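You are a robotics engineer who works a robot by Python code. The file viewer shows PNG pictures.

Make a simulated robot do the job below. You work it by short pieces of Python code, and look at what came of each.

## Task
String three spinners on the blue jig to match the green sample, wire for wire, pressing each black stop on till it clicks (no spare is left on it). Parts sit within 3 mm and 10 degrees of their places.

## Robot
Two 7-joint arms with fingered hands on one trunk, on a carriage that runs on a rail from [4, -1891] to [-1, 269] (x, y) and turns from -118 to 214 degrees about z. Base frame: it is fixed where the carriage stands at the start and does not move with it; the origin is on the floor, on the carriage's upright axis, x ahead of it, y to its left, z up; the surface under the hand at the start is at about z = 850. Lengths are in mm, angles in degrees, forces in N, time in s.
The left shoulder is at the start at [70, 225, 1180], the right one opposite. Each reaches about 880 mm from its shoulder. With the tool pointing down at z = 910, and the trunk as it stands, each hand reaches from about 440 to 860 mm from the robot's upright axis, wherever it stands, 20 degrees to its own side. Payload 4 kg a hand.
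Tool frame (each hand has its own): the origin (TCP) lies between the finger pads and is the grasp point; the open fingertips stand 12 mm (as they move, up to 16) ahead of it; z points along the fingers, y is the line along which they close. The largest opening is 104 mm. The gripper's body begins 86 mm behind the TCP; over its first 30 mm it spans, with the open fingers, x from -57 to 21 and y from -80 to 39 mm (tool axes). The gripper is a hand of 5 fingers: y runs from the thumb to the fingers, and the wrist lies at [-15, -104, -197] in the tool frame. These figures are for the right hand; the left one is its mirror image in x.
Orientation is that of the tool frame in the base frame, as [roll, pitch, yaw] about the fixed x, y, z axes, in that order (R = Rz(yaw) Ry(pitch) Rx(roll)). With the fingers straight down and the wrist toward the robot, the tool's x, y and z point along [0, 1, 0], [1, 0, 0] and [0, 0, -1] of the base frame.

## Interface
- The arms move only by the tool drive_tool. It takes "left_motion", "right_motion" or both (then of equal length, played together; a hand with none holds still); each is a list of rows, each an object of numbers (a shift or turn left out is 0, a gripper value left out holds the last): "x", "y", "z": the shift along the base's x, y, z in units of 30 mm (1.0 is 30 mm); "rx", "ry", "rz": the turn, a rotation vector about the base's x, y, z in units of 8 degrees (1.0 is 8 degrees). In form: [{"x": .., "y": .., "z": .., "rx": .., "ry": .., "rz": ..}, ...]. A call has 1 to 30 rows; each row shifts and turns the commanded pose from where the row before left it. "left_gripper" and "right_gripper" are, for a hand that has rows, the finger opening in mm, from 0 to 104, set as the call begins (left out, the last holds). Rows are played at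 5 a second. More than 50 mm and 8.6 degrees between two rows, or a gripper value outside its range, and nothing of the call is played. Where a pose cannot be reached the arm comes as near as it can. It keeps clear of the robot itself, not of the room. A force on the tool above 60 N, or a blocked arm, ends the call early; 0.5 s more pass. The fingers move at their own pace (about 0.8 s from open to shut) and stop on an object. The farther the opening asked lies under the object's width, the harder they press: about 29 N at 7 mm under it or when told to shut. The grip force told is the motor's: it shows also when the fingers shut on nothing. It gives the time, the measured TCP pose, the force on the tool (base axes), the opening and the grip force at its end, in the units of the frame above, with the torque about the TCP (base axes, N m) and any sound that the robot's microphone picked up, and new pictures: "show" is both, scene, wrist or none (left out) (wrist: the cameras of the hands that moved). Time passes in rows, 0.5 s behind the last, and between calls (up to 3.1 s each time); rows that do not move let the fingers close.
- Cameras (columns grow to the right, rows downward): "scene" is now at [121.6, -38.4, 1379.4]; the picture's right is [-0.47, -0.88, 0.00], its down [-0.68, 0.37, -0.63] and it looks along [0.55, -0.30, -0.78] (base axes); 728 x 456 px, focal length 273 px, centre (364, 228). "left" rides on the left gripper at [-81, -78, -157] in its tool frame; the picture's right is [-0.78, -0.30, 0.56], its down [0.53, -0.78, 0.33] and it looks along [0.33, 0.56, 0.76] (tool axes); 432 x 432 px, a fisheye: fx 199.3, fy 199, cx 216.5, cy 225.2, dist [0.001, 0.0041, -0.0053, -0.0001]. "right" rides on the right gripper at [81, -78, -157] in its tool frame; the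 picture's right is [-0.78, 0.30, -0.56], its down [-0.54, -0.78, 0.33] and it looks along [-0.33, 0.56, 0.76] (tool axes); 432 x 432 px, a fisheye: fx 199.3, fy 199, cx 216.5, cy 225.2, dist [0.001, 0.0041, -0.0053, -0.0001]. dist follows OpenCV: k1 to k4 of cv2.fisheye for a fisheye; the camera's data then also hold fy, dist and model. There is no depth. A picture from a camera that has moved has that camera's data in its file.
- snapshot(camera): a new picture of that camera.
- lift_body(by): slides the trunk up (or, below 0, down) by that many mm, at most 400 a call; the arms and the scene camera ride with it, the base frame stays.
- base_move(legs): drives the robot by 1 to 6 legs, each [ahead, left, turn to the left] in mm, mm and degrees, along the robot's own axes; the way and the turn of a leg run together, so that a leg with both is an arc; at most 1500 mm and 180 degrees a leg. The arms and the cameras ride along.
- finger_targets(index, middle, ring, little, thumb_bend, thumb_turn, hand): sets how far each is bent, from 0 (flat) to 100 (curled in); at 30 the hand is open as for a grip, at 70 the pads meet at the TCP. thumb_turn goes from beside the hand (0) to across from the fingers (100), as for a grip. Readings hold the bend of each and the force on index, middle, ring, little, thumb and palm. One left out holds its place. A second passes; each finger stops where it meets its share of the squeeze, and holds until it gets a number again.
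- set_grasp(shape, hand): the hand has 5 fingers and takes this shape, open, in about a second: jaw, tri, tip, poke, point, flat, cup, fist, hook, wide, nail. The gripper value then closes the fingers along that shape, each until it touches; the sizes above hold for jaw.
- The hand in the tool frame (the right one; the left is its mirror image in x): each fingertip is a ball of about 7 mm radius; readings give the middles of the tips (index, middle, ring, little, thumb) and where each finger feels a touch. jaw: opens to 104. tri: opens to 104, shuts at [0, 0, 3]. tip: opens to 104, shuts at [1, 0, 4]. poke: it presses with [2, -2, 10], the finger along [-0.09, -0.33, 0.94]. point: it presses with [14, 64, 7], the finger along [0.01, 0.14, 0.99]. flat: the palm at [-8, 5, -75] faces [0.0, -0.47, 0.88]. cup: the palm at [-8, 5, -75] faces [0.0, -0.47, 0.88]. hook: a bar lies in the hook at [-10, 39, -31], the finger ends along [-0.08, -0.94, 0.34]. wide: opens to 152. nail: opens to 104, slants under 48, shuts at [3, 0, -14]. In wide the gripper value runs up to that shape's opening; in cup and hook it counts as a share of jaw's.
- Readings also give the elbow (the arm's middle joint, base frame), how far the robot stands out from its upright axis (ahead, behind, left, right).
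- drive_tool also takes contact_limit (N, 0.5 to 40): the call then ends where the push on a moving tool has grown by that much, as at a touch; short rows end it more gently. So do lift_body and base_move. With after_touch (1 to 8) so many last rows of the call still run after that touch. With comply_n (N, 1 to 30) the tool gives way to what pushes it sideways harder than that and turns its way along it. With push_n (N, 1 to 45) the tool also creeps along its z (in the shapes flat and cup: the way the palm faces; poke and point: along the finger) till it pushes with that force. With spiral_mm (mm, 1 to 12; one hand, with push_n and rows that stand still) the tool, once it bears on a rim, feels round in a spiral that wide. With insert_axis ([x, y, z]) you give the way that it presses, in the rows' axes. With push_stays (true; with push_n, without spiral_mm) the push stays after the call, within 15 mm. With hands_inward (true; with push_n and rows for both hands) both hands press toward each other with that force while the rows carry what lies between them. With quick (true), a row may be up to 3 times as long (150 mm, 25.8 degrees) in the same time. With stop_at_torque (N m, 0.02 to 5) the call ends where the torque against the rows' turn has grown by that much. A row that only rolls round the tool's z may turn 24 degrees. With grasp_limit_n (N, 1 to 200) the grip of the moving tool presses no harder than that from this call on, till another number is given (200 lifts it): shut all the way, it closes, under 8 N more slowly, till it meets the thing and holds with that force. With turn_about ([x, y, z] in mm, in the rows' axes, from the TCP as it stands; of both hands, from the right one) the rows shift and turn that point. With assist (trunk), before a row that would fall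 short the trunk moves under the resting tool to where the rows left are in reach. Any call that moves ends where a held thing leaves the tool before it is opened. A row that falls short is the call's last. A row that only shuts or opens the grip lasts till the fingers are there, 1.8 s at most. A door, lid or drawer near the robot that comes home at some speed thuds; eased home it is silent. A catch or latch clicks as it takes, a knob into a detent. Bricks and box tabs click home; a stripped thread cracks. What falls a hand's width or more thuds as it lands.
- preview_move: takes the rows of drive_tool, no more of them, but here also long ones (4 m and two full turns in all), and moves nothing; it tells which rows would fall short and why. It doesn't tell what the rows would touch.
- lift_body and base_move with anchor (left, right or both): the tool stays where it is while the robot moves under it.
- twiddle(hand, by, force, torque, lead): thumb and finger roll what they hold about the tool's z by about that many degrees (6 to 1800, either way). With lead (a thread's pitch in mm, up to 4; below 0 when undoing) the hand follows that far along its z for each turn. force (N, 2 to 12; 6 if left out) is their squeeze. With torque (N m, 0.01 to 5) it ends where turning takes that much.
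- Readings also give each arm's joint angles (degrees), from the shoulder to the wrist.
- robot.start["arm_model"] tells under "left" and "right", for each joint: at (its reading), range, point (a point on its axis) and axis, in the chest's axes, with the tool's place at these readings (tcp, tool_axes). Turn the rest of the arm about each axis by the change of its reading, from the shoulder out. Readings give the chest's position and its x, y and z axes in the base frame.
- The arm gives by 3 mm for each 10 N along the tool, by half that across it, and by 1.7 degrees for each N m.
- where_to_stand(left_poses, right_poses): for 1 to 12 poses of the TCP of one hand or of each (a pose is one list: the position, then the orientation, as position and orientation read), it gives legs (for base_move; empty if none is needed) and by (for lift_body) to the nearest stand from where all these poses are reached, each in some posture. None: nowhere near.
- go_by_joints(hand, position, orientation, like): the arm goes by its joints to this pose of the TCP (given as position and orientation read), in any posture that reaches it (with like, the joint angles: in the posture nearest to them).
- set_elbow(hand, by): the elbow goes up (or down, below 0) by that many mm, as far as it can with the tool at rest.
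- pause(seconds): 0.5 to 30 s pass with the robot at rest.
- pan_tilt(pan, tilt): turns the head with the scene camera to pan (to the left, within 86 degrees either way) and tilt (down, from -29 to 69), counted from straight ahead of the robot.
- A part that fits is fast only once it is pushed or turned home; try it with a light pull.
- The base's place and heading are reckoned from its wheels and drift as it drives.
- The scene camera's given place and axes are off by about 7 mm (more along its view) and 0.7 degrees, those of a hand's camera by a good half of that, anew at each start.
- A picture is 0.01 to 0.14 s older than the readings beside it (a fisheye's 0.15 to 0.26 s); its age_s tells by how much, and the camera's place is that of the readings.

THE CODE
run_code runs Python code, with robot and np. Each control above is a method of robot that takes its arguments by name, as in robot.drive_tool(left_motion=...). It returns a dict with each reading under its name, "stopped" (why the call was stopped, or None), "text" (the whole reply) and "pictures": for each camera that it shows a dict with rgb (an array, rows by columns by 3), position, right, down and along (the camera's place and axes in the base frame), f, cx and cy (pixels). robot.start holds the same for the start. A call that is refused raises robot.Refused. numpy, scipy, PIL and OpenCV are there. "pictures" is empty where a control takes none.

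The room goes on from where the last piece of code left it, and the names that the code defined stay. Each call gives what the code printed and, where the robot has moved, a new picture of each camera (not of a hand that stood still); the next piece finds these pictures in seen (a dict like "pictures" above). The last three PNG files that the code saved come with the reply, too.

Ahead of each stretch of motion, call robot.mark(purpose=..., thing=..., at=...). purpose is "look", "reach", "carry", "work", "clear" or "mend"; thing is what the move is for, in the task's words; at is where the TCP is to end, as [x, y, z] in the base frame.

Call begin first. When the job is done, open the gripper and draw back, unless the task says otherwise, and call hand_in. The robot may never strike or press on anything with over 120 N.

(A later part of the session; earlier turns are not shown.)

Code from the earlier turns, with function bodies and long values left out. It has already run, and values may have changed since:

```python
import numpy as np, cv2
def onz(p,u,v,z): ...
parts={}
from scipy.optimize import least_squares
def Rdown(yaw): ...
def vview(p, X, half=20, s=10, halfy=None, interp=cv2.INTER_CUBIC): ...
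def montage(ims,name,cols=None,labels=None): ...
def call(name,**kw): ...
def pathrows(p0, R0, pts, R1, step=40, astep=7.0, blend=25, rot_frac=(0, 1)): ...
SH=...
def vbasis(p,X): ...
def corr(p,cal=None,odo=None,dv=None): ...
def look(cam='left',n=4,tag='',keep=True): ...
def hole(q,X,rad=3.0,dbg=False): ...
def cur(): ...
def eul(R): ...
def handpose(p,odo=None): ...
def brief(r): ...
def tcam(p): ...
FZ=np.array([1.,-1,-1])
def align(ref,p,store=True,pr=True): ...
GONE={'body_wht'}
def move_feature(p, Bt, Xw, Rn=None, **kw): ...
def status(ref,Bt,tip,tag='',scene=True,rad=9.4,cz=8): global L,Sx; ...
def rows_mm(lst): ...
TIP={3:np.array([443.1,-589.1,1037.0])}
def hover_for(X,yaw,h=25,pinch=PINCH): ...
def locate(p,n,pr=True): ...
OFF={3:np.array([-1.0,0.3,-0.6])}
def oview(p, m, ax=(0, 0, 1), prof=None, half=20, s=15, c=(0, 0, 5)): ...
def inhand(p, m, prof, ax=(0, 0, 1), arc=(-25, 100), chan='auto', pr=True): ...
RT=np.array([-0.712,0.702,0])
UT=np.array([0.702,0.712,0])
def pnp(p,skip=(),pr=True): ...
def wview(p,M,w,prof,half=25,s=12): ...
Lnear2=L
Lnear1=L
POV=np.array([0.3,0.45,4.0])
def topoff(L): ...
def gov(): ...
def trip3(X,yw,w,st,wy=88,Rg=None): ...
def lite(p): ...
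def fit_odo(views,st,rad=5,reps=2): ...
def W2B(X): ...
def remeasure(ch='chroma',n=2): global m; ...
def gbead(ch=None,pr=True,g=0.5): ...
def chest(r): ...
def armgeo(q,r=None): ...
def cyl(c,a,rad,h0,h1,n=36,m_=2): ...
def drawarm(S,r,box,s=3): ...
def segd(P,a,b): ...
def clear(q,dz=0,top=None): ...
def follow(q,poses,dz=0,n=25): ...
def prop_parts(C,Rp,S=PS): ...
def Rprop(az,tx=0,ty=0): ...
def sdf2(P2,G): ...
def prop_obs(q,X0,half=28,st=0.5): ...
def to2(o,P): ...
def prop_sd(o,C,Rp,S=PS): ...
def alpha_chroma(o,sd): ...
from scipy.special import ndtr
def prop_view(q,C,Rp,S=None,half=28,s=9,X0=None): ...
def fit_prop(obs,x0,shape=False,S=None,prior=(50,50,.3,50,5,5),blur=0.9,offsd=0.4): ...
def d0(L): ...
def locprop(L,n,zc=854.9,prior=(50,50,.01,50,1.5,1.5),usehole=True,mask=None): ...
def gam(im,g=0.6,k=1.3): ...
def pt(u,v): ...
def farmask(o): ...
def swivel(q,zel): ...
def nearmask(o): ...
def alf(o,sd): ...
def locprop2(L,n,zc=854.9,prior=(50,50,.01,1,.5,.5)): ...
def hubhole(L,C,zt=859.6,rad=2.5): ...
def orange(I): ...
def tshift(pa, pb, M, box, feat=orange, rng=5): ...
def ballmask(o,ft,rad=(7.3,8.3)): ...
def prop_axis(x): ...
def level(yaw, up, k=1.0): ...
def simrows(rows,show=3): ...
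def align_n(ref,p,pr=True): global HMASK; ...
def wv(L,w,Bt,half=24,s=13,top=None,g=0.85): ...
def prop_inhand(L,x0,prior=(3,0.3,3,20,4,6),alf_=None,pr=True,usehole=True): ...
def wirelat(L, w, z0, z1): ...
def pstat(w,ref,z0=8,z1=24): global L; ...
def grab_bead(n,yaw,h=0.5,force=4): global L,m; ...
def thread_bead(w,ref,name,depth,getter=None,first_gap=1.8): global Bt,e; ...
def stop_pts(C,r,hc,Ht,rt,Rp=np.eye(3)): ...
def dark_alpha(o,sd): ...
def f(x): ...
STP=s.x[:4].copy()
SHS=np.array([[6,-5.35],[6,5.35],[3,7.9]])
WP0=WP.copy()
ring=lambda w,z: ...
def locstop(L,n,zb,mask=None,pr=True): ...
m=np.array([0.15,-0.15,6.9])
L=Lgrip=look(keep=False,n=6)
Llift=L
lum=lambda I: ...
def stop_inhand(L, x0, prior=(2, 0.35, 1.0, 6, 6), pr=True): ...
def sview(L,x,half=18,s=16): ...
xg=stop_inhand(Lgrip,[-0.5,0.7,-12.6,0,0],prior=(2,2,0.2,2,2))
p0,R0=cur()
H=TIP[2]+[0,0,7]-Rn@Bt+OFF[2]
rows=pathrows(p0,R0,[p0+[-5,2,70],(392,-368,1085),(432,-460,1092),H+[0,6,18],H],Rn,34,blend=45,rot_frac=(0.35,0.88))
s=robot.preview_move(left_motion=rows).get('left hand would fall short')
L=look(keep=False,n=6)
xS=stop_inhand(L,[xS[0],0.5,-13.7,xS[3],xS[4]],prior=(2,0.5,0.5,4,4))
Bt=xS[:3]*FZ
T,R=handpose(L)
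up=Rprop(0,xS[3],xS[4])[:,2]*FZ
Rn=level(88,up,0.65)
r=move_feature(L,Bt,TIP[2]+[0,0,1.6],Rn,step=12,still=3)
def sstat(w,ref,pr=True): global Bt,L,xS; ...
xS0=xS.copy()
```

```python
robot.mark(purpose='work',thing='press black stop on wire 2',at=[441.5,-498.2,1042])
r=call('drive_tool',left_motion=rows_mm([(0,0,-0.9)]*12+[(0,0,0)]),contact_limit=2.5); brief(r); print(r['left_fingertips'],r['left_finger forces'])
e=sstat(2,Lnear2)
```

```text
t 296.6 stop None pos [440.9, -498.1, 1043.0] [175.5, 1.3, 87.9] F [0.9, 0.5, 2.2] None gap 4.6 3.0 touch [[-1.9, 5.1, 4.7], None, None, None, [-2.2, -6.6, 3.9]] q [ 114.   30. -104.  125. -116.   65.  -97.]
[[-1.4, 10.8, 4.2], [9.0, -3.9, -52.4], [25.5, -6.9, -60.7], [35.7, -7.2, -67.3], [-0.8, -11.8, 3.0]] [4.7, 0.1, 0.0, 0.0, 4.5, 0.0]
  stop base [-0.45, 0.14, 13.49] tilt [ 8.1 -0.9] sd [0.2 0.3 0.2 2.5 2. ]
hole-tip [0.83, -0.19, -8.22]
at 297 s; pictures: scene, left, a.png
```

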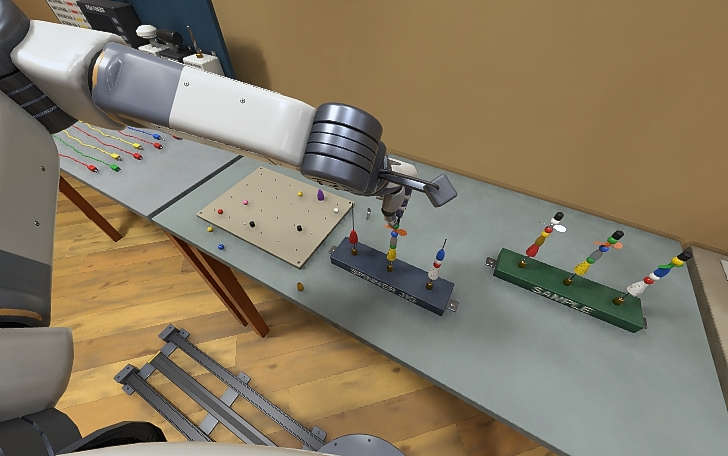

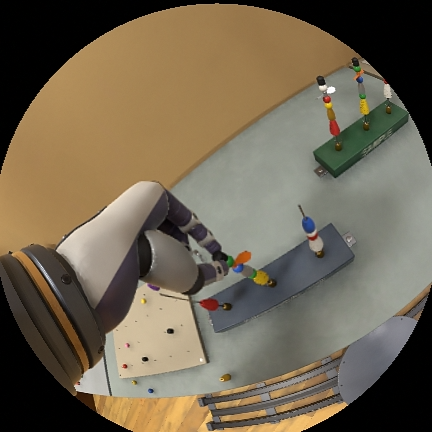

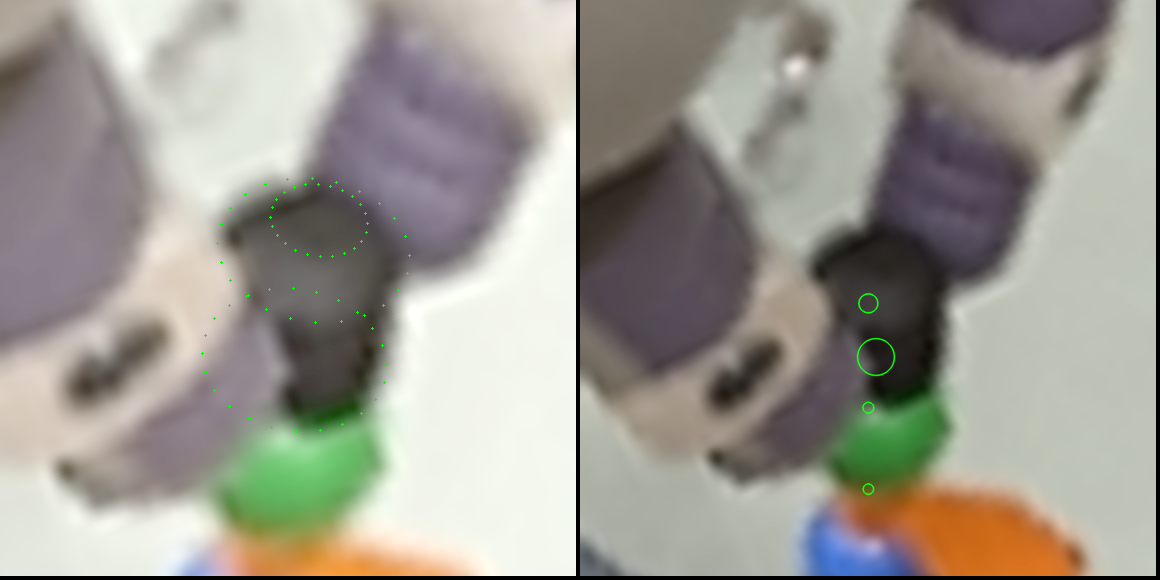

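```python
Lb=L
r=call('drive_tool',left_motion=rows_mm([(0,0,0)]*2),left_gripper=0,grasp_limit_n=9); brief(r); print(r['left_fingertips'],r['left_finger forces'])
r=call('drive_tool',left_motion=rows_mm([(0,0,-0.7)]*7+[(0,0,0)]),contact_limit=11); brief(r); print(r['left_fingertips'],r['left_finger forces']); print([k for k in r if not k.startswith(('left','right'))])
e=sstat(2,Lnear2)
```

```text
t 297.5 stop None pos [440.4, -496.3, 1042.3] [175.5, 1.3, 87.9] F [-0.5, 1.1, 0.9] [0.18, 0.68, 2.01] gap 4.5 8.0 touch [[-2.2, 4.9, 4.3], None, None, None, [-1.3, -6.2, 3.8]] q [ 114.   31. -104.  125. -116.   65.  -97.]
[[-1.3, 9.0, 5.0], [7.5, -2.6, -57.9], [25.2, -5.3, -65.6], [36.7, -5.0, -70.1], [0.6, -10.5, 3.0]] [9.1, 0.0, 0.0, 0.1, 9.0, 0.0]
t 299.4 stop None pos [441.3, -497.3, 1039.9] [175.4, 1.3, 87.9] F [0.8, 2.9, 4.3] None gap 3.5 8.9 touch [[-2.3, 5.0, 3.2], None, None, None, [-2.1, -5.7, 1.7]] q [ 113.   31. -104.  125. -117.   65.  -97.]
[[-1.4, 8.3, 6.2], [8.0, -2.4, -57.4], [24.7, -4.0, -65.0], [36.7, -5.0, -70.1], [0.1, -10.0, 1.2]] [8.6, 0.1, 0.0, 0.1, 9.3, 0.0]
['stopped', 'text', 'clock', 'trunk travel left (down, up)', 'robot x, y, heading', 'stands out', 'chest position', 'chest axes', 'head pan, tilt', 'pictures']
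  stop base [0.07, 2.25, 13.38] tilt [12.8 -4.4] sd [0.2 0.3 0.2 2.6 2. ]
hole-tip [3.14, 1.21, -11.28]
at 299 s; pictures: scene, left, a.png
```

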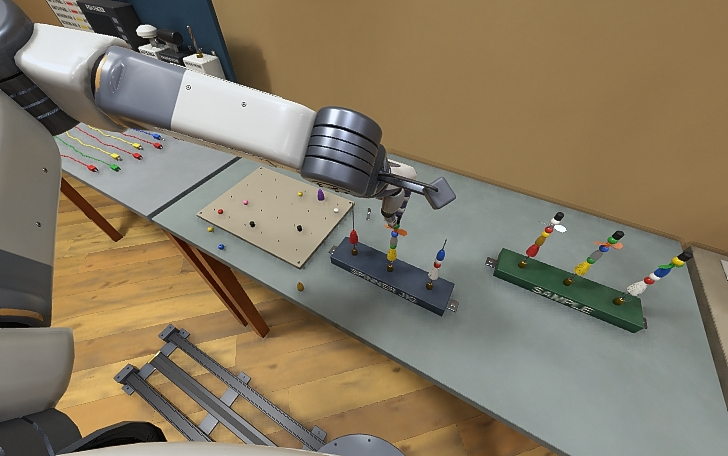

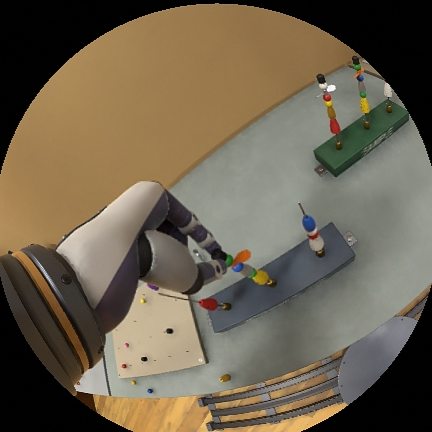

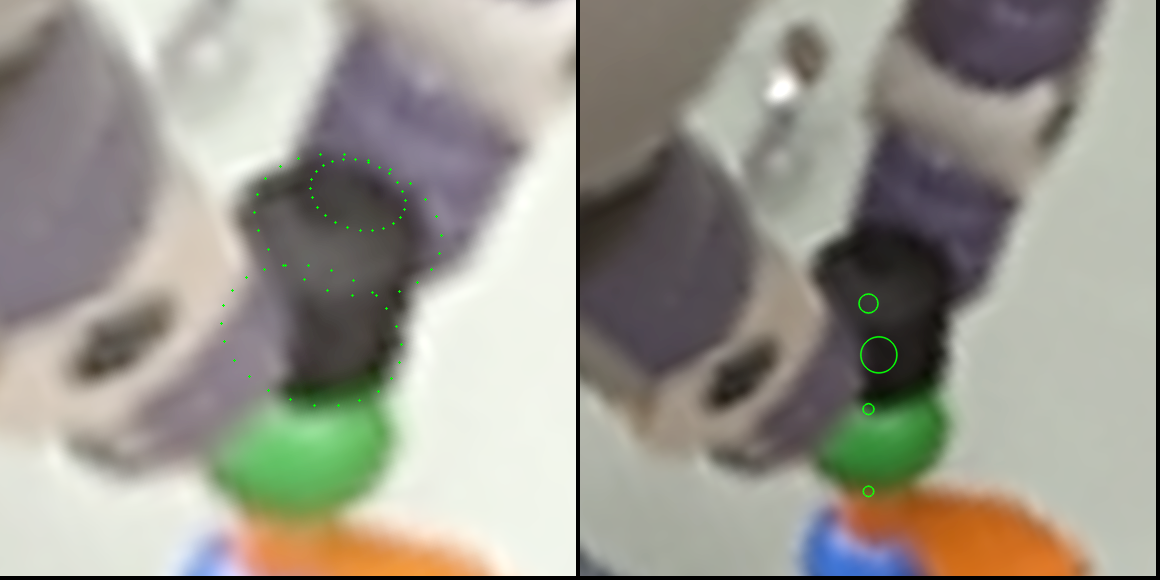

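```python
T,R=handpose(L); p0,R0=cur(); PC=np.array([-0.25,0.6,0]); Rn=Rdown(88)
tgt=TIP[2]+[0.3,-0.3,0]-Rn@PC; tgt[2]=1059.5; dlt=tgt-T; print(dlt)
rows=rows_mm([(0,0,0),(0,0,0)])+pathrows(p0,R0,[p0+[0,0,10],p0+dlt],Rn,8,blend=5,rot_frac=(0.3,1))
r=call('drive_tool',left_motion=rows,left_gripper=20); brief(r)
Sx=look('scene',6,keep=False); Lo=look(keep=False,n=6); align(Lnear2,Lo)
r=call('drive_tool',left_motion=rows_mm([(0,0,0)]*2),left_gripper=0,grasp_limit_n=20); brief(r); print(r['left_fingertips'],r['left_finger forces'])
L=look(keep=False,n=6); align(Lnear2,L); T,R=handpose(L); print(T+R@PC-TIP[2])
def stopov(p,w,zb,half=24,s=12):
    q=corr(p); X=TIP[w]+[0,0,0]; im=gam(vview(q,X,half,s),0.7,1.3).copy(); a,r_,d,D=vbasis(q,X); o=dict(q=q,a=a,r=r_,d=d,D=D)
    for u in to2(o,stop_pts(np.r_[TIP[w][:2],zb],*STP)): cv2.circle(im,(int((u[0]+half)*s),int((u[1]+half)*s)),1,(0,255,0),-1)
    return im
montage([stopov(p,2,1029.6) for p in(Lo,L,Sx)],'a.png')
```

```text
[-0.2 -1.6 20.6]
t 303.0 stop None pos [440.7, -499.2, 1057.2] [179.6, 0.3, 88.0] F [-0.4, 0.7, -0.2] None gap 21.6 0.0 touch None q [ 116.   29. -102.  122. -108.   67. -102.]
align 18017 cc 0.85 [-0.16 -1.8   0.19 -0.    0.02 -0.11] sd [0.05 0.08 0.05 0.01 0.01 0.01]
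t 304.8 stop None pos [440.7, -499.2, 1057.2] [179.6, 0.3, 88.0] F [-0.3, -0.2, 0.7] [0.02, -0.06, 0.17] gap 0.0 19.6 touch None q [ 116.   29. -102.  122. -108.   67. -102.]
[[-2.8, 2.2, 4.0], [9.1, -3.7, -51.8], [26.0, -7.2, -60.0], [35.3, -8.2, -65.0], [2.1, -4.5, 2.0]] [0.0, 0.0, 0.0, 0.0, 0.1, 0.1]
align 18015 cc 0.86 [-0.29 -1.77  0.29  0.    0.01 -0.09] sd [0.05 0.07 0.05 0.01 0.01 0.01]
[-0.8 -1.  20.6]
at 305 s; pictures: scene, left, a.png
```

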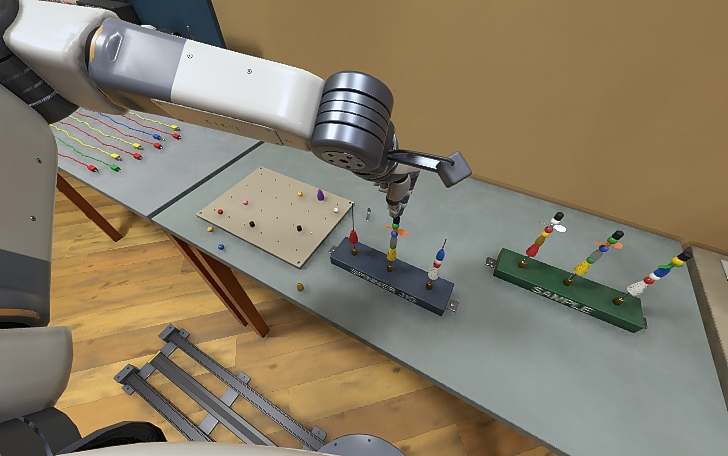

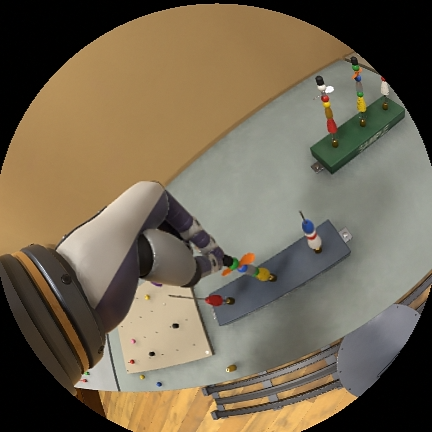

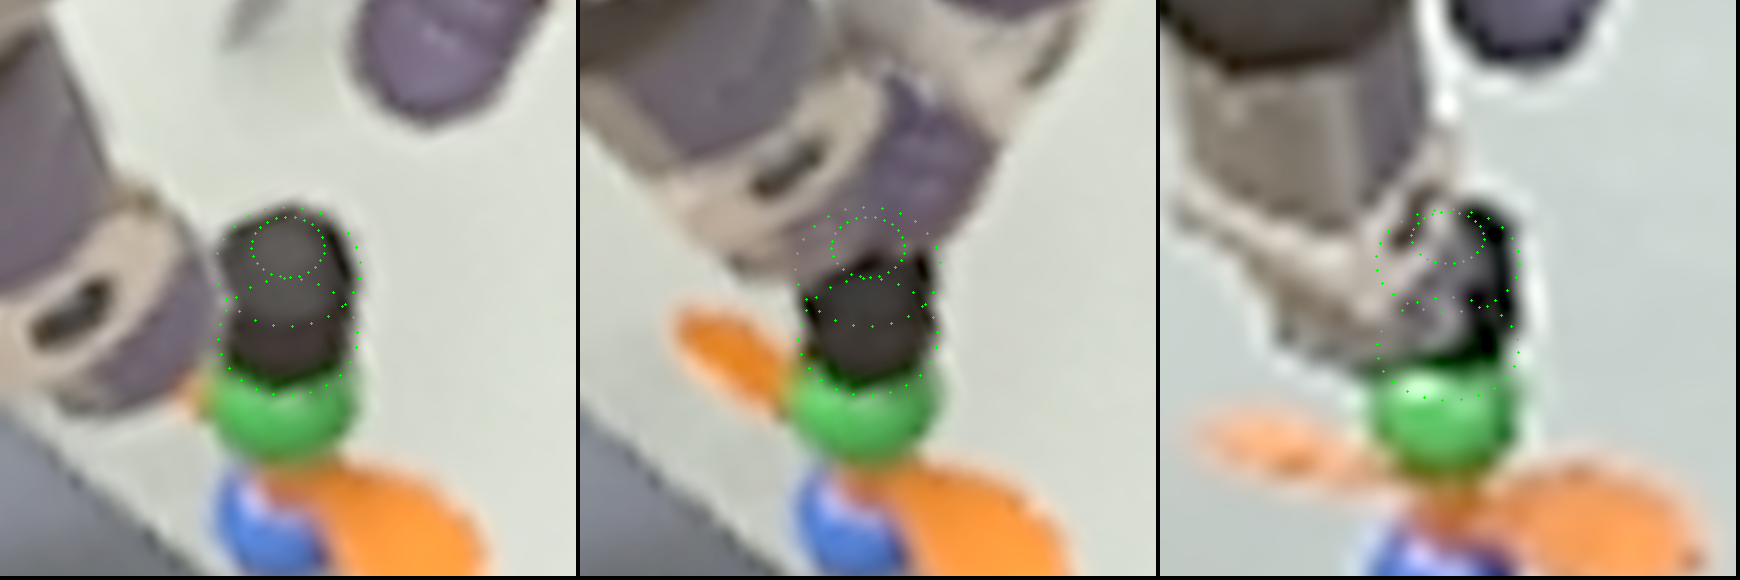

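```python
Lbefore=Lo
robot.mark(purpose='work',thing='press black stop on wire 2 till it clicks',at=[440.5,-498,1050])
r=call('drive_tool',left_motion=rows_mm([(-0.3,1.3,-1.0)]+[(0,0,-1.0)]*13+[(0,0,0)]),contact_limit=16); brief(r); print(r['left_fingertips'],r['left_finger forces'],r['left_ft_torque'])
L=look(keep=False,n=6); align(Lnear2,L); T,R=handpose(L); print(T+R@PC-TIP[2])
Sx=look('scene',6,keep=False)
montage([stopov(p,2,1029.6) for p in(L,Sx)],'a.png')
```

```text
t 308.5 stop None pos [440.0, -496.1, 1045.7] [179.6, 0.3, 87.9] F [-3.5, 1.9, 5.0] None gap 0.0 20.1 touch [[-1.5, -3.1, 0.9], None, None, None, [1.5, -0.6, -2.6]] q [ 114.   29. -103.  122. -110.   66. -101.]
  >> heard: snap
[[-4.5, -7.7, 0.6], [9.4, -2.2, -53.9], [25.1, -6.3, -63.3], [35.7, -5.9, -69.5], [6.7, 2.0, -0.3]] [8.4, 0.1, 0.0, 0.1, 9.3, 0.0] [0.01, 0.04, 0.0]
align 17656 cc 0.75 [ 0.57 -2.23 -0.48  0.03  0.06 -0.06] sd [0.06 0.09 0.06 0.01 0.01 0.01]
[-0.5  1.5  7.5]
at 309 s; pictures: scene, left, a.png
```

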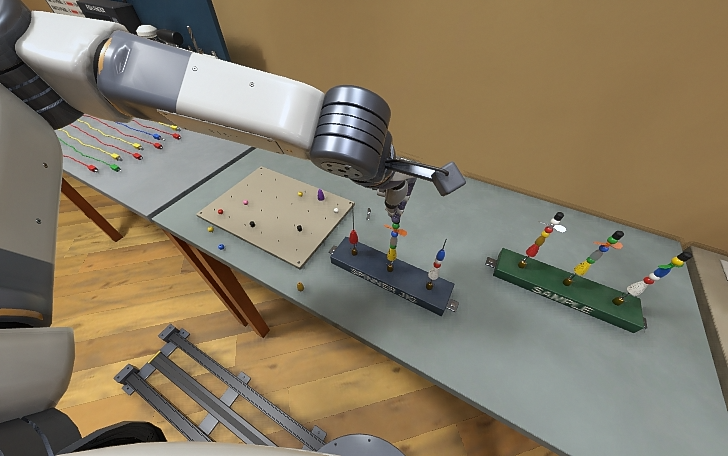

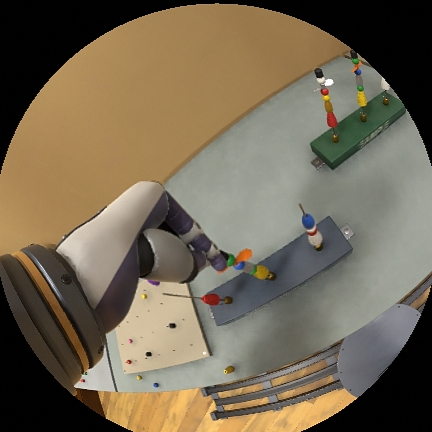

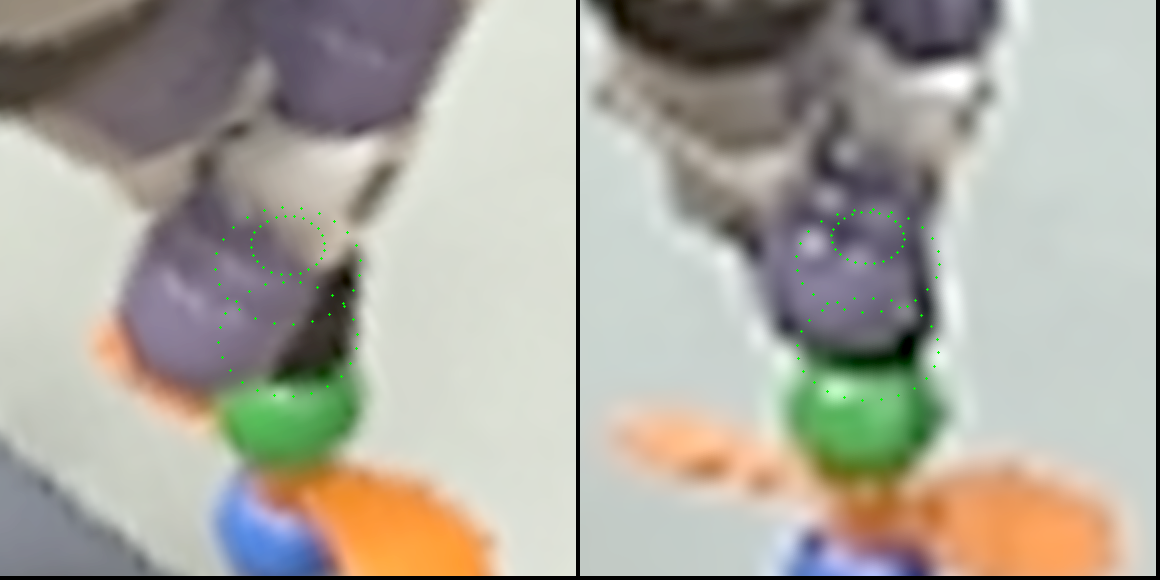

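```python
r=call('drive_tool',left_motion=rows_mm([(0.3,-0.8,5),(0.3,-1,6),(0,0,3)])); brief(r); print(r['left_fingertips'])
r=call('drive_tool',left_motion=rows_mm([(0,0,0)]*2),left_gripper=20); brief(r); print(r['left_fingertips'])
L=look(keep=False,n=8); align(Lnear2,L); T,R=handpose(L); print(T-TIP[2])
Sx=look('scene',6,keep=False)
montage([stopov(p,2,1029.6) for p in(Lbefore,L,Sx)],'a.png')
```

```text
t 309.6 stop None pos [441.2, -499.4, 1057.0] [179.5, 0.3, 88.0] F [-1.1, 0.5, 0.6] None gap 0.0 20.6 touch None q [ 116.   29. -102.  122. -108.   67. -102.]
[[-2.2, -3.4, 2.0], [8.9, -4.1, -47.6], [25.1, -6.5, -56.2], [36.2, -7.5, -62.4], [6.7, -0.3, 1.0]]
t 311.5 stop None pos [441.3, -499.6, 1056.8] [179.7, 0.3, 88.0] F [-0.1, 0.0, -0.2] [0.08, 0.21, 0.08] gap 18.4 0.0 touch None q [ 116.   29. -102.  122. -108.   67. -102.]
[[0.3, 17.3, 4.3], [8.9, -4.1, -47.6], [25.1, -6.5, -56.2], [36.2, -7.5, -62.4], [0.1, -18.2, 2.3]]
align 17956 cc 0.85 [-0.94 -1.97  1.06 -0.05 -0.01 -0.13] sd [0.05 0.08 0.05 0.01 0.01 0.01]
[-1.  -0.5 20.7]
at 312 s; pictures: scene, left, a.png
```

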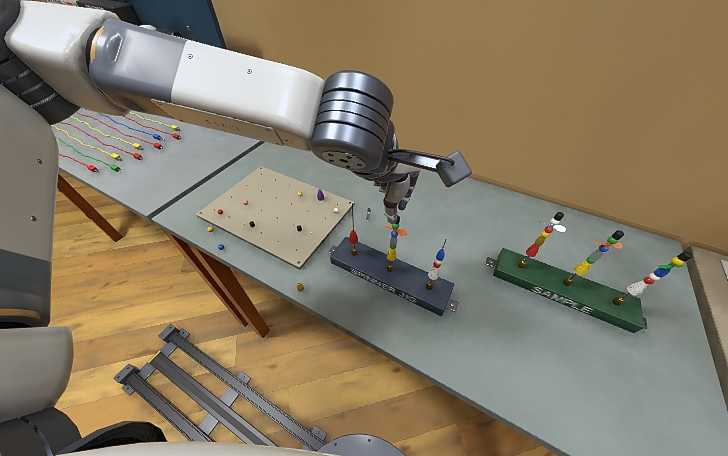

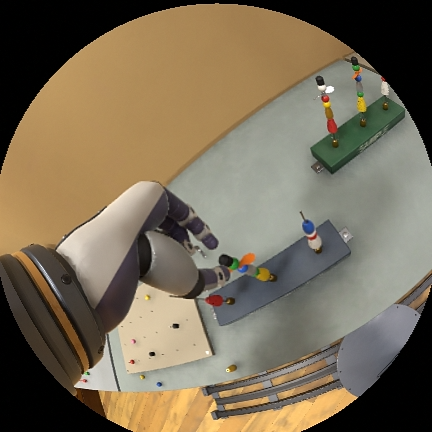

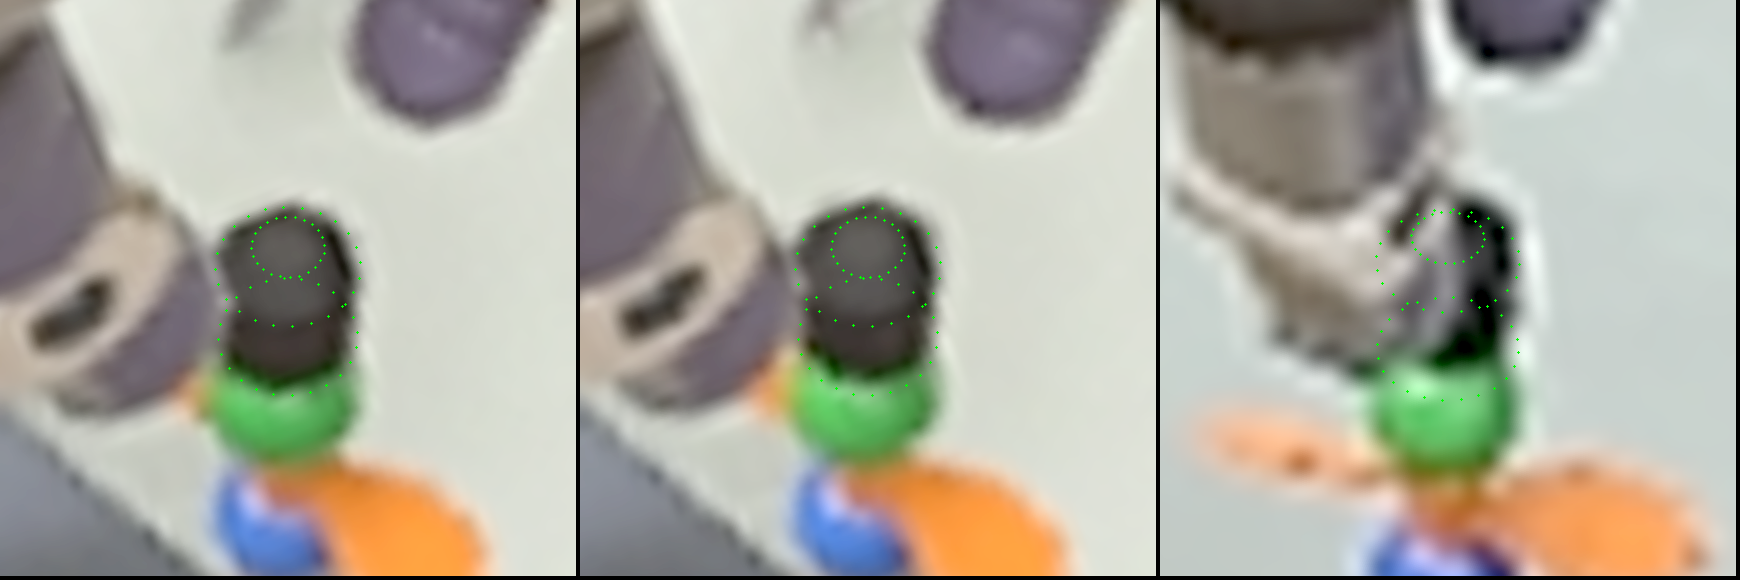

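```python
def pulltest(w,ref):
    global L
    T,R=handpose(L); tgt=TIP[w]-R@np.array([0.3,0.45,0]); tgt[2]=1041.0; d=tgt-T
    robot.mark(purpose='work',thing=f'light pull on the black stop of wire {w}',at=list(W2B(tgt)))
    r=call('drive_tool',left_motion=rows_mm([d*[1,1,0.3],d*[0,0,0.45],d*[0,0,0.25]]),contact_limit=4); brief(r)
    r=call('drive_tool',left_motion=rows_mm([(0,0,0)]*3),left_gripper=0,grasp_limit_n=6); brief(r); print(r['left_finger forces'])
    La=look(keep=False,n=5); align(ref,La,pr=False)
    r=call('drive_tool',left_motion=rows_mm([(0,0,1.2),(0,0,1.2),(0,0,1.0),(0,0,0),(0,0,0),(0,0,0)])); brief(r); print(r['left_finger forces'])
    L=look(keep=False,n=5); align(ref,L,pr=False); print('hand rose',(handpose(L)[0]-handpose(La)[0]).round(2))
    montage([stopov(p,w,1029.6) for p in(La,L)],'a.png')
pulltest(2,Lnear2)
```

```text
t 312.7 stop None pos [441.3, -499.5, 1042.2] [179.7, 0.3, 88.0] F [0.0, -0.5, 0.4] None gap 18.4 0.0 touch None q [ 114.   29. -104.  122. -111.   66. -101.]
t 314.3 stop None pos [441.4, -499.4, 1042.2] [179.7, 0.3, 88.0] F [-0.3, 0.8, 0.5] [0.05, 0.01, 0.13] gap 6.4 6.2 touch [[-0.1, 4.8, 3.5], None, None, None, [0.1, -6.8, 0.9]] q [ 114.   29. -104.  122. -111.   66. -101.]
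[5.2, 0.0, 0.0, 0.0, 5.1, 0.0]
t 315.6 stop None pos [442.4, -498.3, 1044.6] [179.7, 0.3, 88.0] F [-0.3, 0.2, -5.0] [-0.13, 0.05, -4.76] gap 6.0 6.2 touch [[-1.0, 5.1, 4.5], None, None, None, [0.0, -6.9, 2.8]] q [ 114.   29. -103.  122. -110.   67. -101.]
[4.3, 0.0, 0.0, 0.0, 4.7, 0.0]
hand rose [0.4 0.2 2.6]
at 316 s; pictures: scene, left, a.png
```

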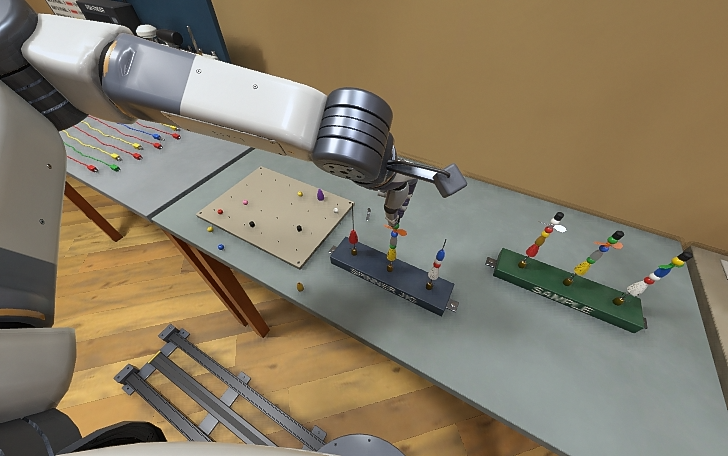

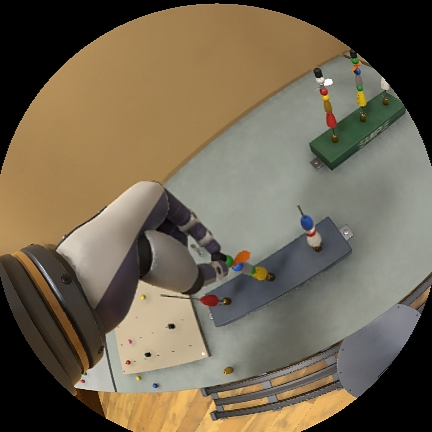

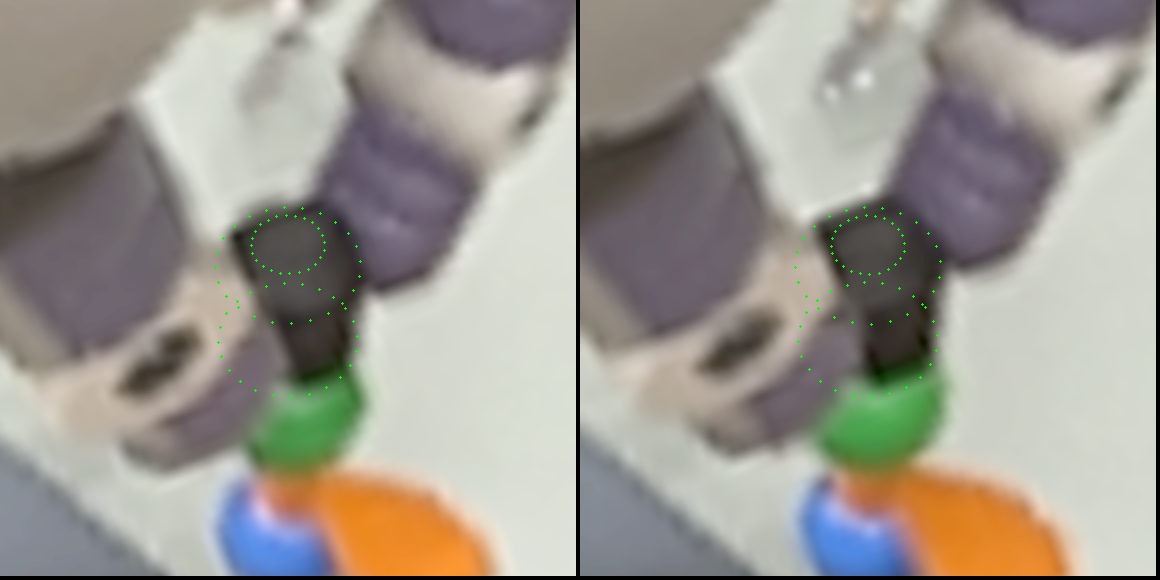

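```python
WP=np.r_[WP0,ring(2,1013),[[*TIP[2][:2],1043]]]
H=W2B(hover_for(parts['oval_gld'],88,26,POV))
p0,R0=cur(); up=1070-p0[2]; p1=p0+[0,0,up]
robot.mark(purpose='clear',thing='black stop',at=list(p1))
r=call('drive_tool',left_motion=rows_mm([(0,0,-1.5),(0,0,0),(0,0,up*.2+1.5),(0,0,up*.4),(0,0,up*.4)]),left_gripper=21); brief(r)
robot.mark(purpose='reach',thing='gold oval',at=list(H))
rest=pathrows(p1,R0,[p1+[-3,3,12],(345,-385,1062),(H[0]+3,H[1]-4,H[2]+60),H],Rdown(88),42,blend=45)
s=robot.preview_move(left_motion=rest).get('left hand would fall short'); print(s); simrows(rest,100); assert not s
r=call('drive_tool',left_motion=rest+rows_mm([(0,0,0)]*3)); brief(r)
L=look(tag='hov_og'); pnp(L); X=locate(L,'oval_gld'); q=corr(L); h=hole(q,X+[0,0,11.8],rad=3); Xh=onz(q,*h['uv'],874.8); print(Xh)
montage([wview(L,X,np.array([0,0,1.]),SH['oval'],25,12)],'a.png')
```

```text
t 317.1 stop None pos [442.8, -499.0, 1071.9] [179.6, 0.2, 88.0] F [-0.5, 0.7, 0.5] None gap 18.9 0.1 touch None q [ 117.   29. -102.  121. -105.   67. -104.]
None
[ 435. -490. 1082.] [179.   0.  88.] {'wrist': 221, 'fore': 224, 'flange': 129, 'hand': 59, 'cam': 190} [186.0, -187.0, 1319.0]
[ 318. -348.  893.] [180.  -0.  88.] {'wrist': 199, 'fore': 209, 'flange': 145, 'hand': 69, 'cam': 176} [26.0, -89.0, 1188.0]
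min {'wrist': 199, 'fore': 209, 'flange': 129, 'hand': 42, 'cam': 176} [  98.   67. -120.  141. -143.   55. -110.]
t 319.7 stop None pos [317.3, -346.5, 895.2] [-179.9, 0.2, 87.9] F [-0.1, -0.1, -0.4] [0.12, 0.07, 0.2] gap 18.9 0.0 touch None q [  96.   68. -119.  141. -143.   55. -111.]
pnp: no landmarks
oval_gld at [ 318.4 -344.4  862.7] was [ 318.2 -345.8  862.7] in tool [1.95, 0.95, 32.05]
[ 318.7 -344.2  874.8]
at 320 s; pictures: scene, left, a.png
```

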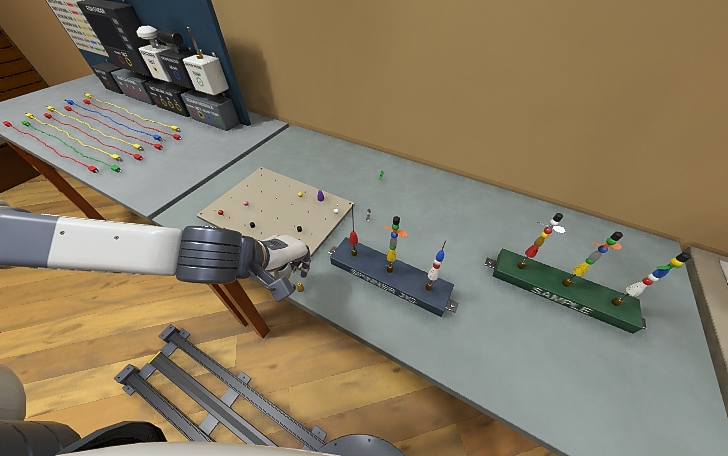

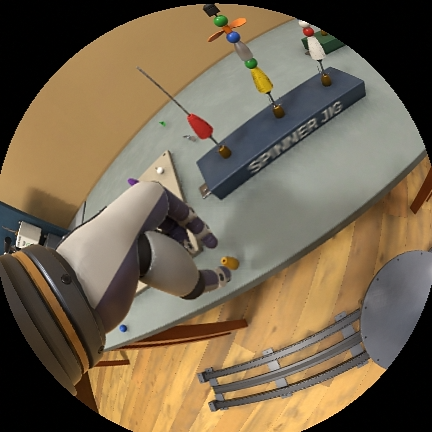

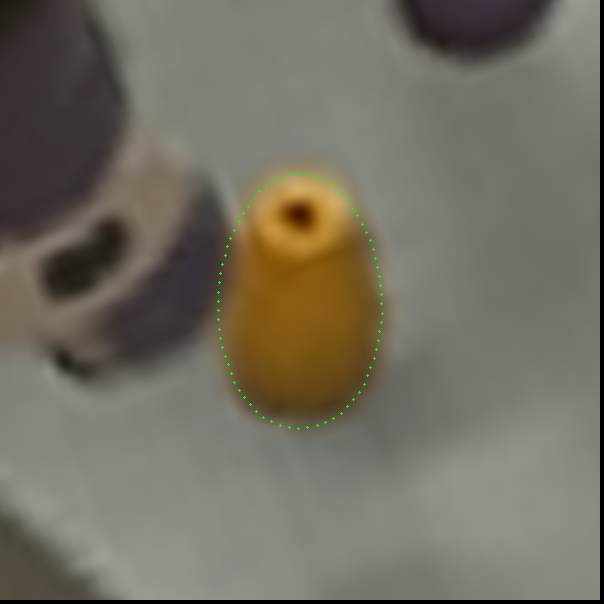

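```python
POV=np.array([0.35,0.3,2.6]); parts['oval_gld']=np.r_[(X[:2]+Xh[:2])/2,862.7]; Lhov=L
robot.mark(purpose='reach',thing='gold oval',at=list(W2B(parts['oval_gld']+[0,0,2.6])))
r=move_feature(L,POV,parts['oval_gld'],Rdown(88),step=8,contact_limit=3,still=3)
def ovloc():
    global L
    L=look(keep=False,n=5); L['dv']=d0(L); z0=handpose(L)[0][2]; align(Lhov,L,pr=False); q=corr(L); T,R=handpose(L)
    h=hole(q,parts['oval_gld']+[0,0,11.8],rad=3.5); Xh=onz(q,*h['uv'],874.8); X=locate(L,'oval_gld',pr=False)
    b=R.T@(np.r_[(X[:2]+Xh[:2])/2,862.7]-T); print('z',round(z0,1),T[2].round(1),'sil',(R.T@(X-T)).round(2),'hole',(R.T@(Xh-T)).round(2)); return b
b=ovloc()
if np.hypot(*(b-POV)[:2])>0.8:
    T,R=handpose(L); d=R@(b-POV)*[0.8,0.8,0.5]; r=call('drive_tool',left_motion=rows_mm([d,(0,0,0),(0,0,0)])); print('centred',d); b=ovloc()
montage([oview(L,b,prof=SH['oval'],half=22,s=14)],'a.png')
```

```text
shift [0.82, 1.62, -29.46]
t 321.8 stop None pos [317.5, -345.8, 865.1] [-179.7, -0.4, 88.0] F [0.2, 0.1, -0.6] [0.17, 0.02, -0.07] gap 18.9 0.2 touch None q [  91.   66. -120.  138. -149.   54. -108.]
z 864.4 864.3 sil [-0.1 -0.   1.6] hole [  0.1  -0.2 -10.5]
at 322 s; pictures: scene, left, a.png
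```

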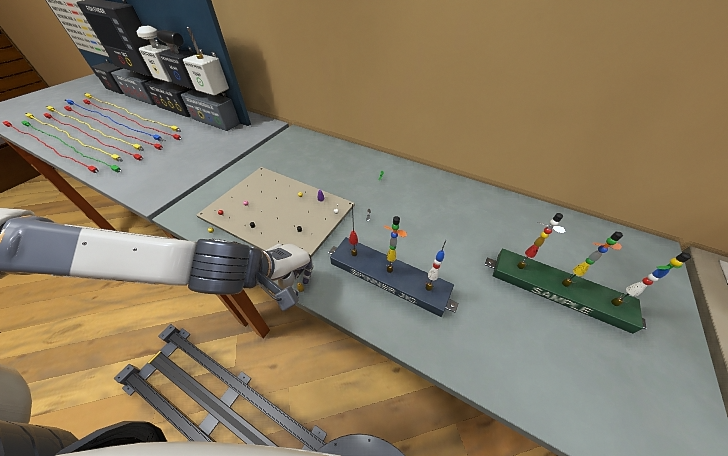

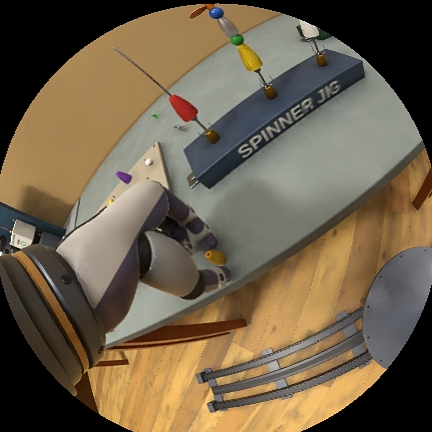

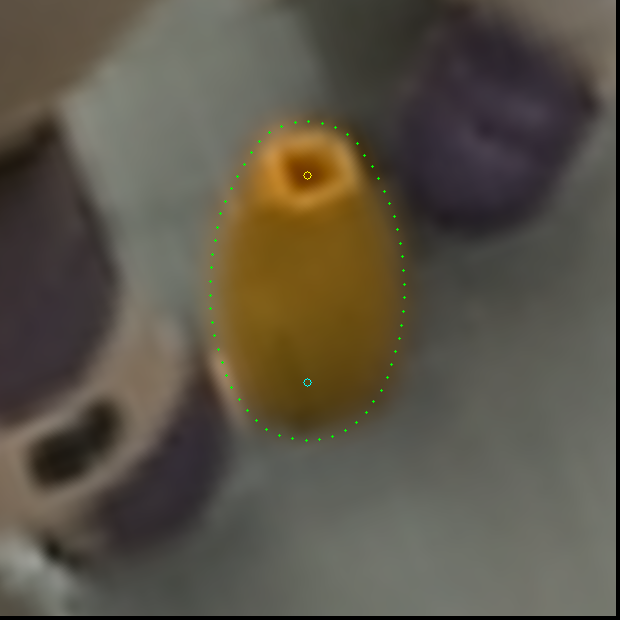

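```python
Lpre=L; m=b+[0.1,0.1,0.25]
r=call('drive_tool',left_motion=rows_mm([(0,0,0)]*3),left_gripper=0,grasp_limit_n=4.5); brief(r); print(r['left_finger forces'],r['left_fingertips'])
L=Lgrip=look(keep=False,n=6)
def ovmeas(p,pr=True):
    s1=inhand(p,m,SH['oval'],arc=(-10,95),chan='chroma',pr=False); s2=inhand(p,m,SH['oval'],arc=(-10,80),pr=False)
    q=tcam(p); X0=(m-[0,0,12.1])*FZ; h=hole(q,X0,rad=3.5); a,r_,d,D=vbasis(q,X0); t=np.array([(h['X']-X0)@r_,(h['X']-X0)@d])
    if pr: print('  outline',s1.round(2),s2.round(2),'top hole',t.round(2))
    return (s1+s2)/2,t
s0,t0=ovmeas(Lpre); s1,t1=ovmeas(L)
montage([oview(p,m,prof=SH['oval'],half=22,s=14) for p in(Lpre,L)],'a.png')
```

```text
t 323.3 stop None pos [317.5, -345.6, 865.1] [-179.7, -0.4, 88.0] F [0.9, -0.5, 0.4] [0.16, -0.18, -0.2] gap 5.5 4.7 touch [[-1.5, 5.2, 4.1], None, None, None, [-0.3, -5.7, 2.7]] q [  91.   66. -120.  138. -149.   54. -108.]
[5.0, 0.0, 0.1, 0.0, 5.0, 0.0] [[-1.1, 11.0, 4.6], [8.1, -3.7, -53.8], [25.6, -6.5, -61.7], [36.0, -7.2, -67.5], [0.5, -12.0, 3.1]]
  outline [-0.  -0.8] [ 0.  -0.1] top hole [-0.1 -0. ]
  outline [ 0.3 -1. ] [ 0.3 -0.6] top hole [ 1.2 -0.8]
at 323 s; pictures: scene, left, a.png
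```

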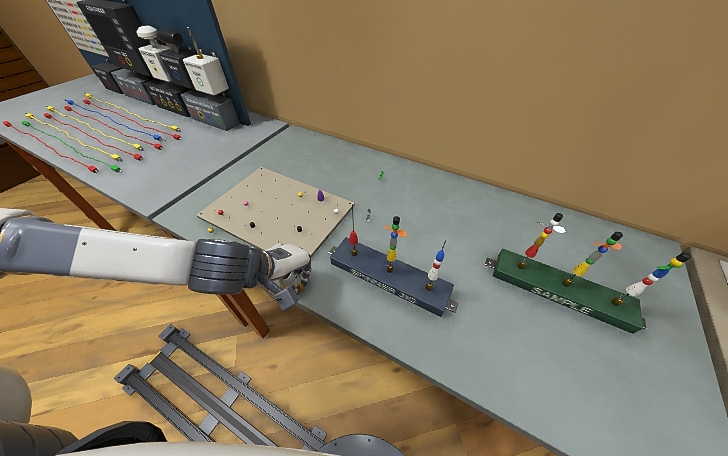

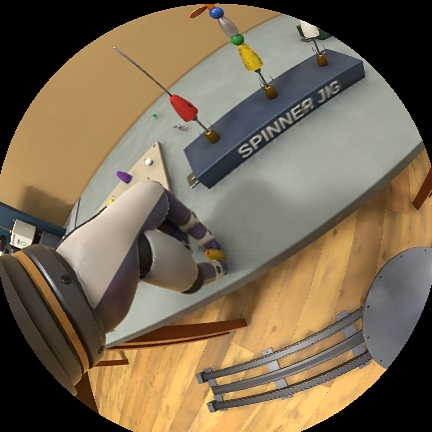

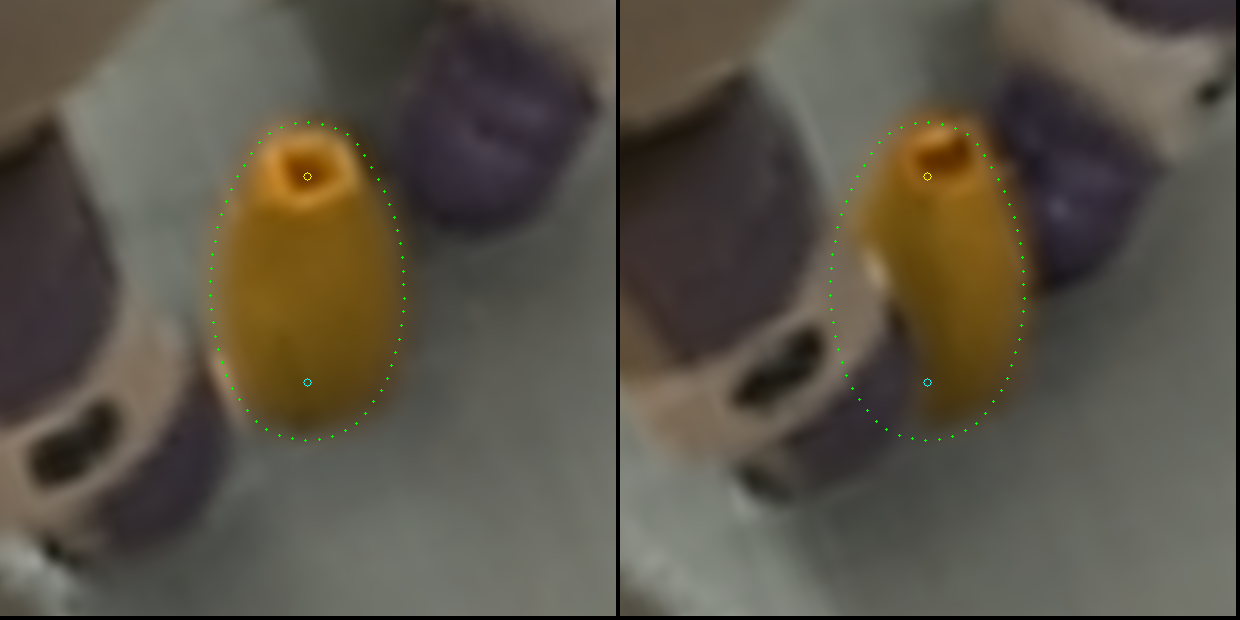

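```python
GONE.add('oval_gld'); Lg2=L; sb=s0.copy(); tb=t0.copy()
def govg():
    s,t=ovmeas(L); s=s-sb; t=t-tb; bot=s+(s-t)*0.3
    return m+[0,0,12.7]+bot[0]*RT-bot[1]/0.81*UT
Bt=govg(); OFF[1]=np.array([0.6,-0.6,0.0])
robot.mark(purpose='carry',thing='gold oval to wire 1',at=[441.5,-409.5,1058])
p0,R0=cur(); Rn=Rdown(88); H=TIP[1]+[0,0,7]-Rn@Bt+OFF[1]
rows=pathrows(p0,R0,[p0+[6,0,35],(385,-345,1010),(415,-375,1086),H+[-2,6,20],H],Rn,34,blend=45)
f=rows[0]; rows=[{k:v*a for k,v in f.items()} for a in (0.35,0.65)]+rows[1:]
s=robot.preview_move(left_motion=rows).get('left hand would fall short'); print(s,len(rows)); simrows(rows,100); assert not s
r=call('drive_tool',left_motion=rows+rows_mm([(0,0,0)]*3)); brief(r); print(r['left_fingertips'],r['left_finger forces'])
L=look(keep=False,n=6); Bt=govg(); e=status(Lnear1,Bt,TIP[1],scene=False); print('wire lat',wirelat(L,1,14,40)[0])
montage([oview(p,m,prof=SH['oval'],half=22,s=14) for p in(Lg2,L)],'a.png')
```

```text
outline [ 0.3 -1. ] [ 0.3 -0.6] top hole [ 1.2 -0.8]
None 11
[ 320. -346.  869.] [-180.   -0.   88.] {'wrist': 191, 'fore': 203, 'flange': 144, 'hand': 68, 'cam': 171} [32.0, -89.0, 1176.0]
[ 442. -410. 1059.] [180.   0.  88.] {'wrist': 202, 'fore': 205, 'flange': 109, 'hand': 42, 'cam': 169} [142.0, -140.0, 1286.0]
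min {'wrist': 191, 'fore': 198, 'flange': 109, 'hand': 33, 'cam': 159} [ 115.   43. -104.  122. -106.   63. -117.]
t 326.2 stop None pos [439.7, -410.6, 1058.1] [179.6, -0.1, 87.9] F [0.0, -0.6, -0.3] [0.18, -0.26, -0.03] gap 5.5 5.0 touch [[-1.2, 5.4, 4.1], None, None, None, [-0.4, -6.3, 2.4]] q [ 116.   43. -106.  122. -106.   62. -116.]
[[-1.1, 11.0, 4.6], [8.4, -3.5, -55.4], [25.0, -5.4, -62.8], [38.1, -7.5, -68.6], [0.5, -12.0, 3.1]] [4.8, 0.1, 0.1, 0.0, 4.7, 0.0]
  outline [ 0.2 -0.7] [ 0.6 -0.9] top hole [ 1.9 -0.9]
align 17118 cc 0.90 [-1.07 -2.04  0.37 -0.04  0.05 -0.03] sd [0.04 0.07 0.05 0.01 0.01 0.01]
hole-tip (world) [-1.4, -0.35, 7.22] eul [179.7  -0.1  88.1]
wire lat 0.10969430146292242
at 326 s; pictures: scene, left, b.png, a.png
```

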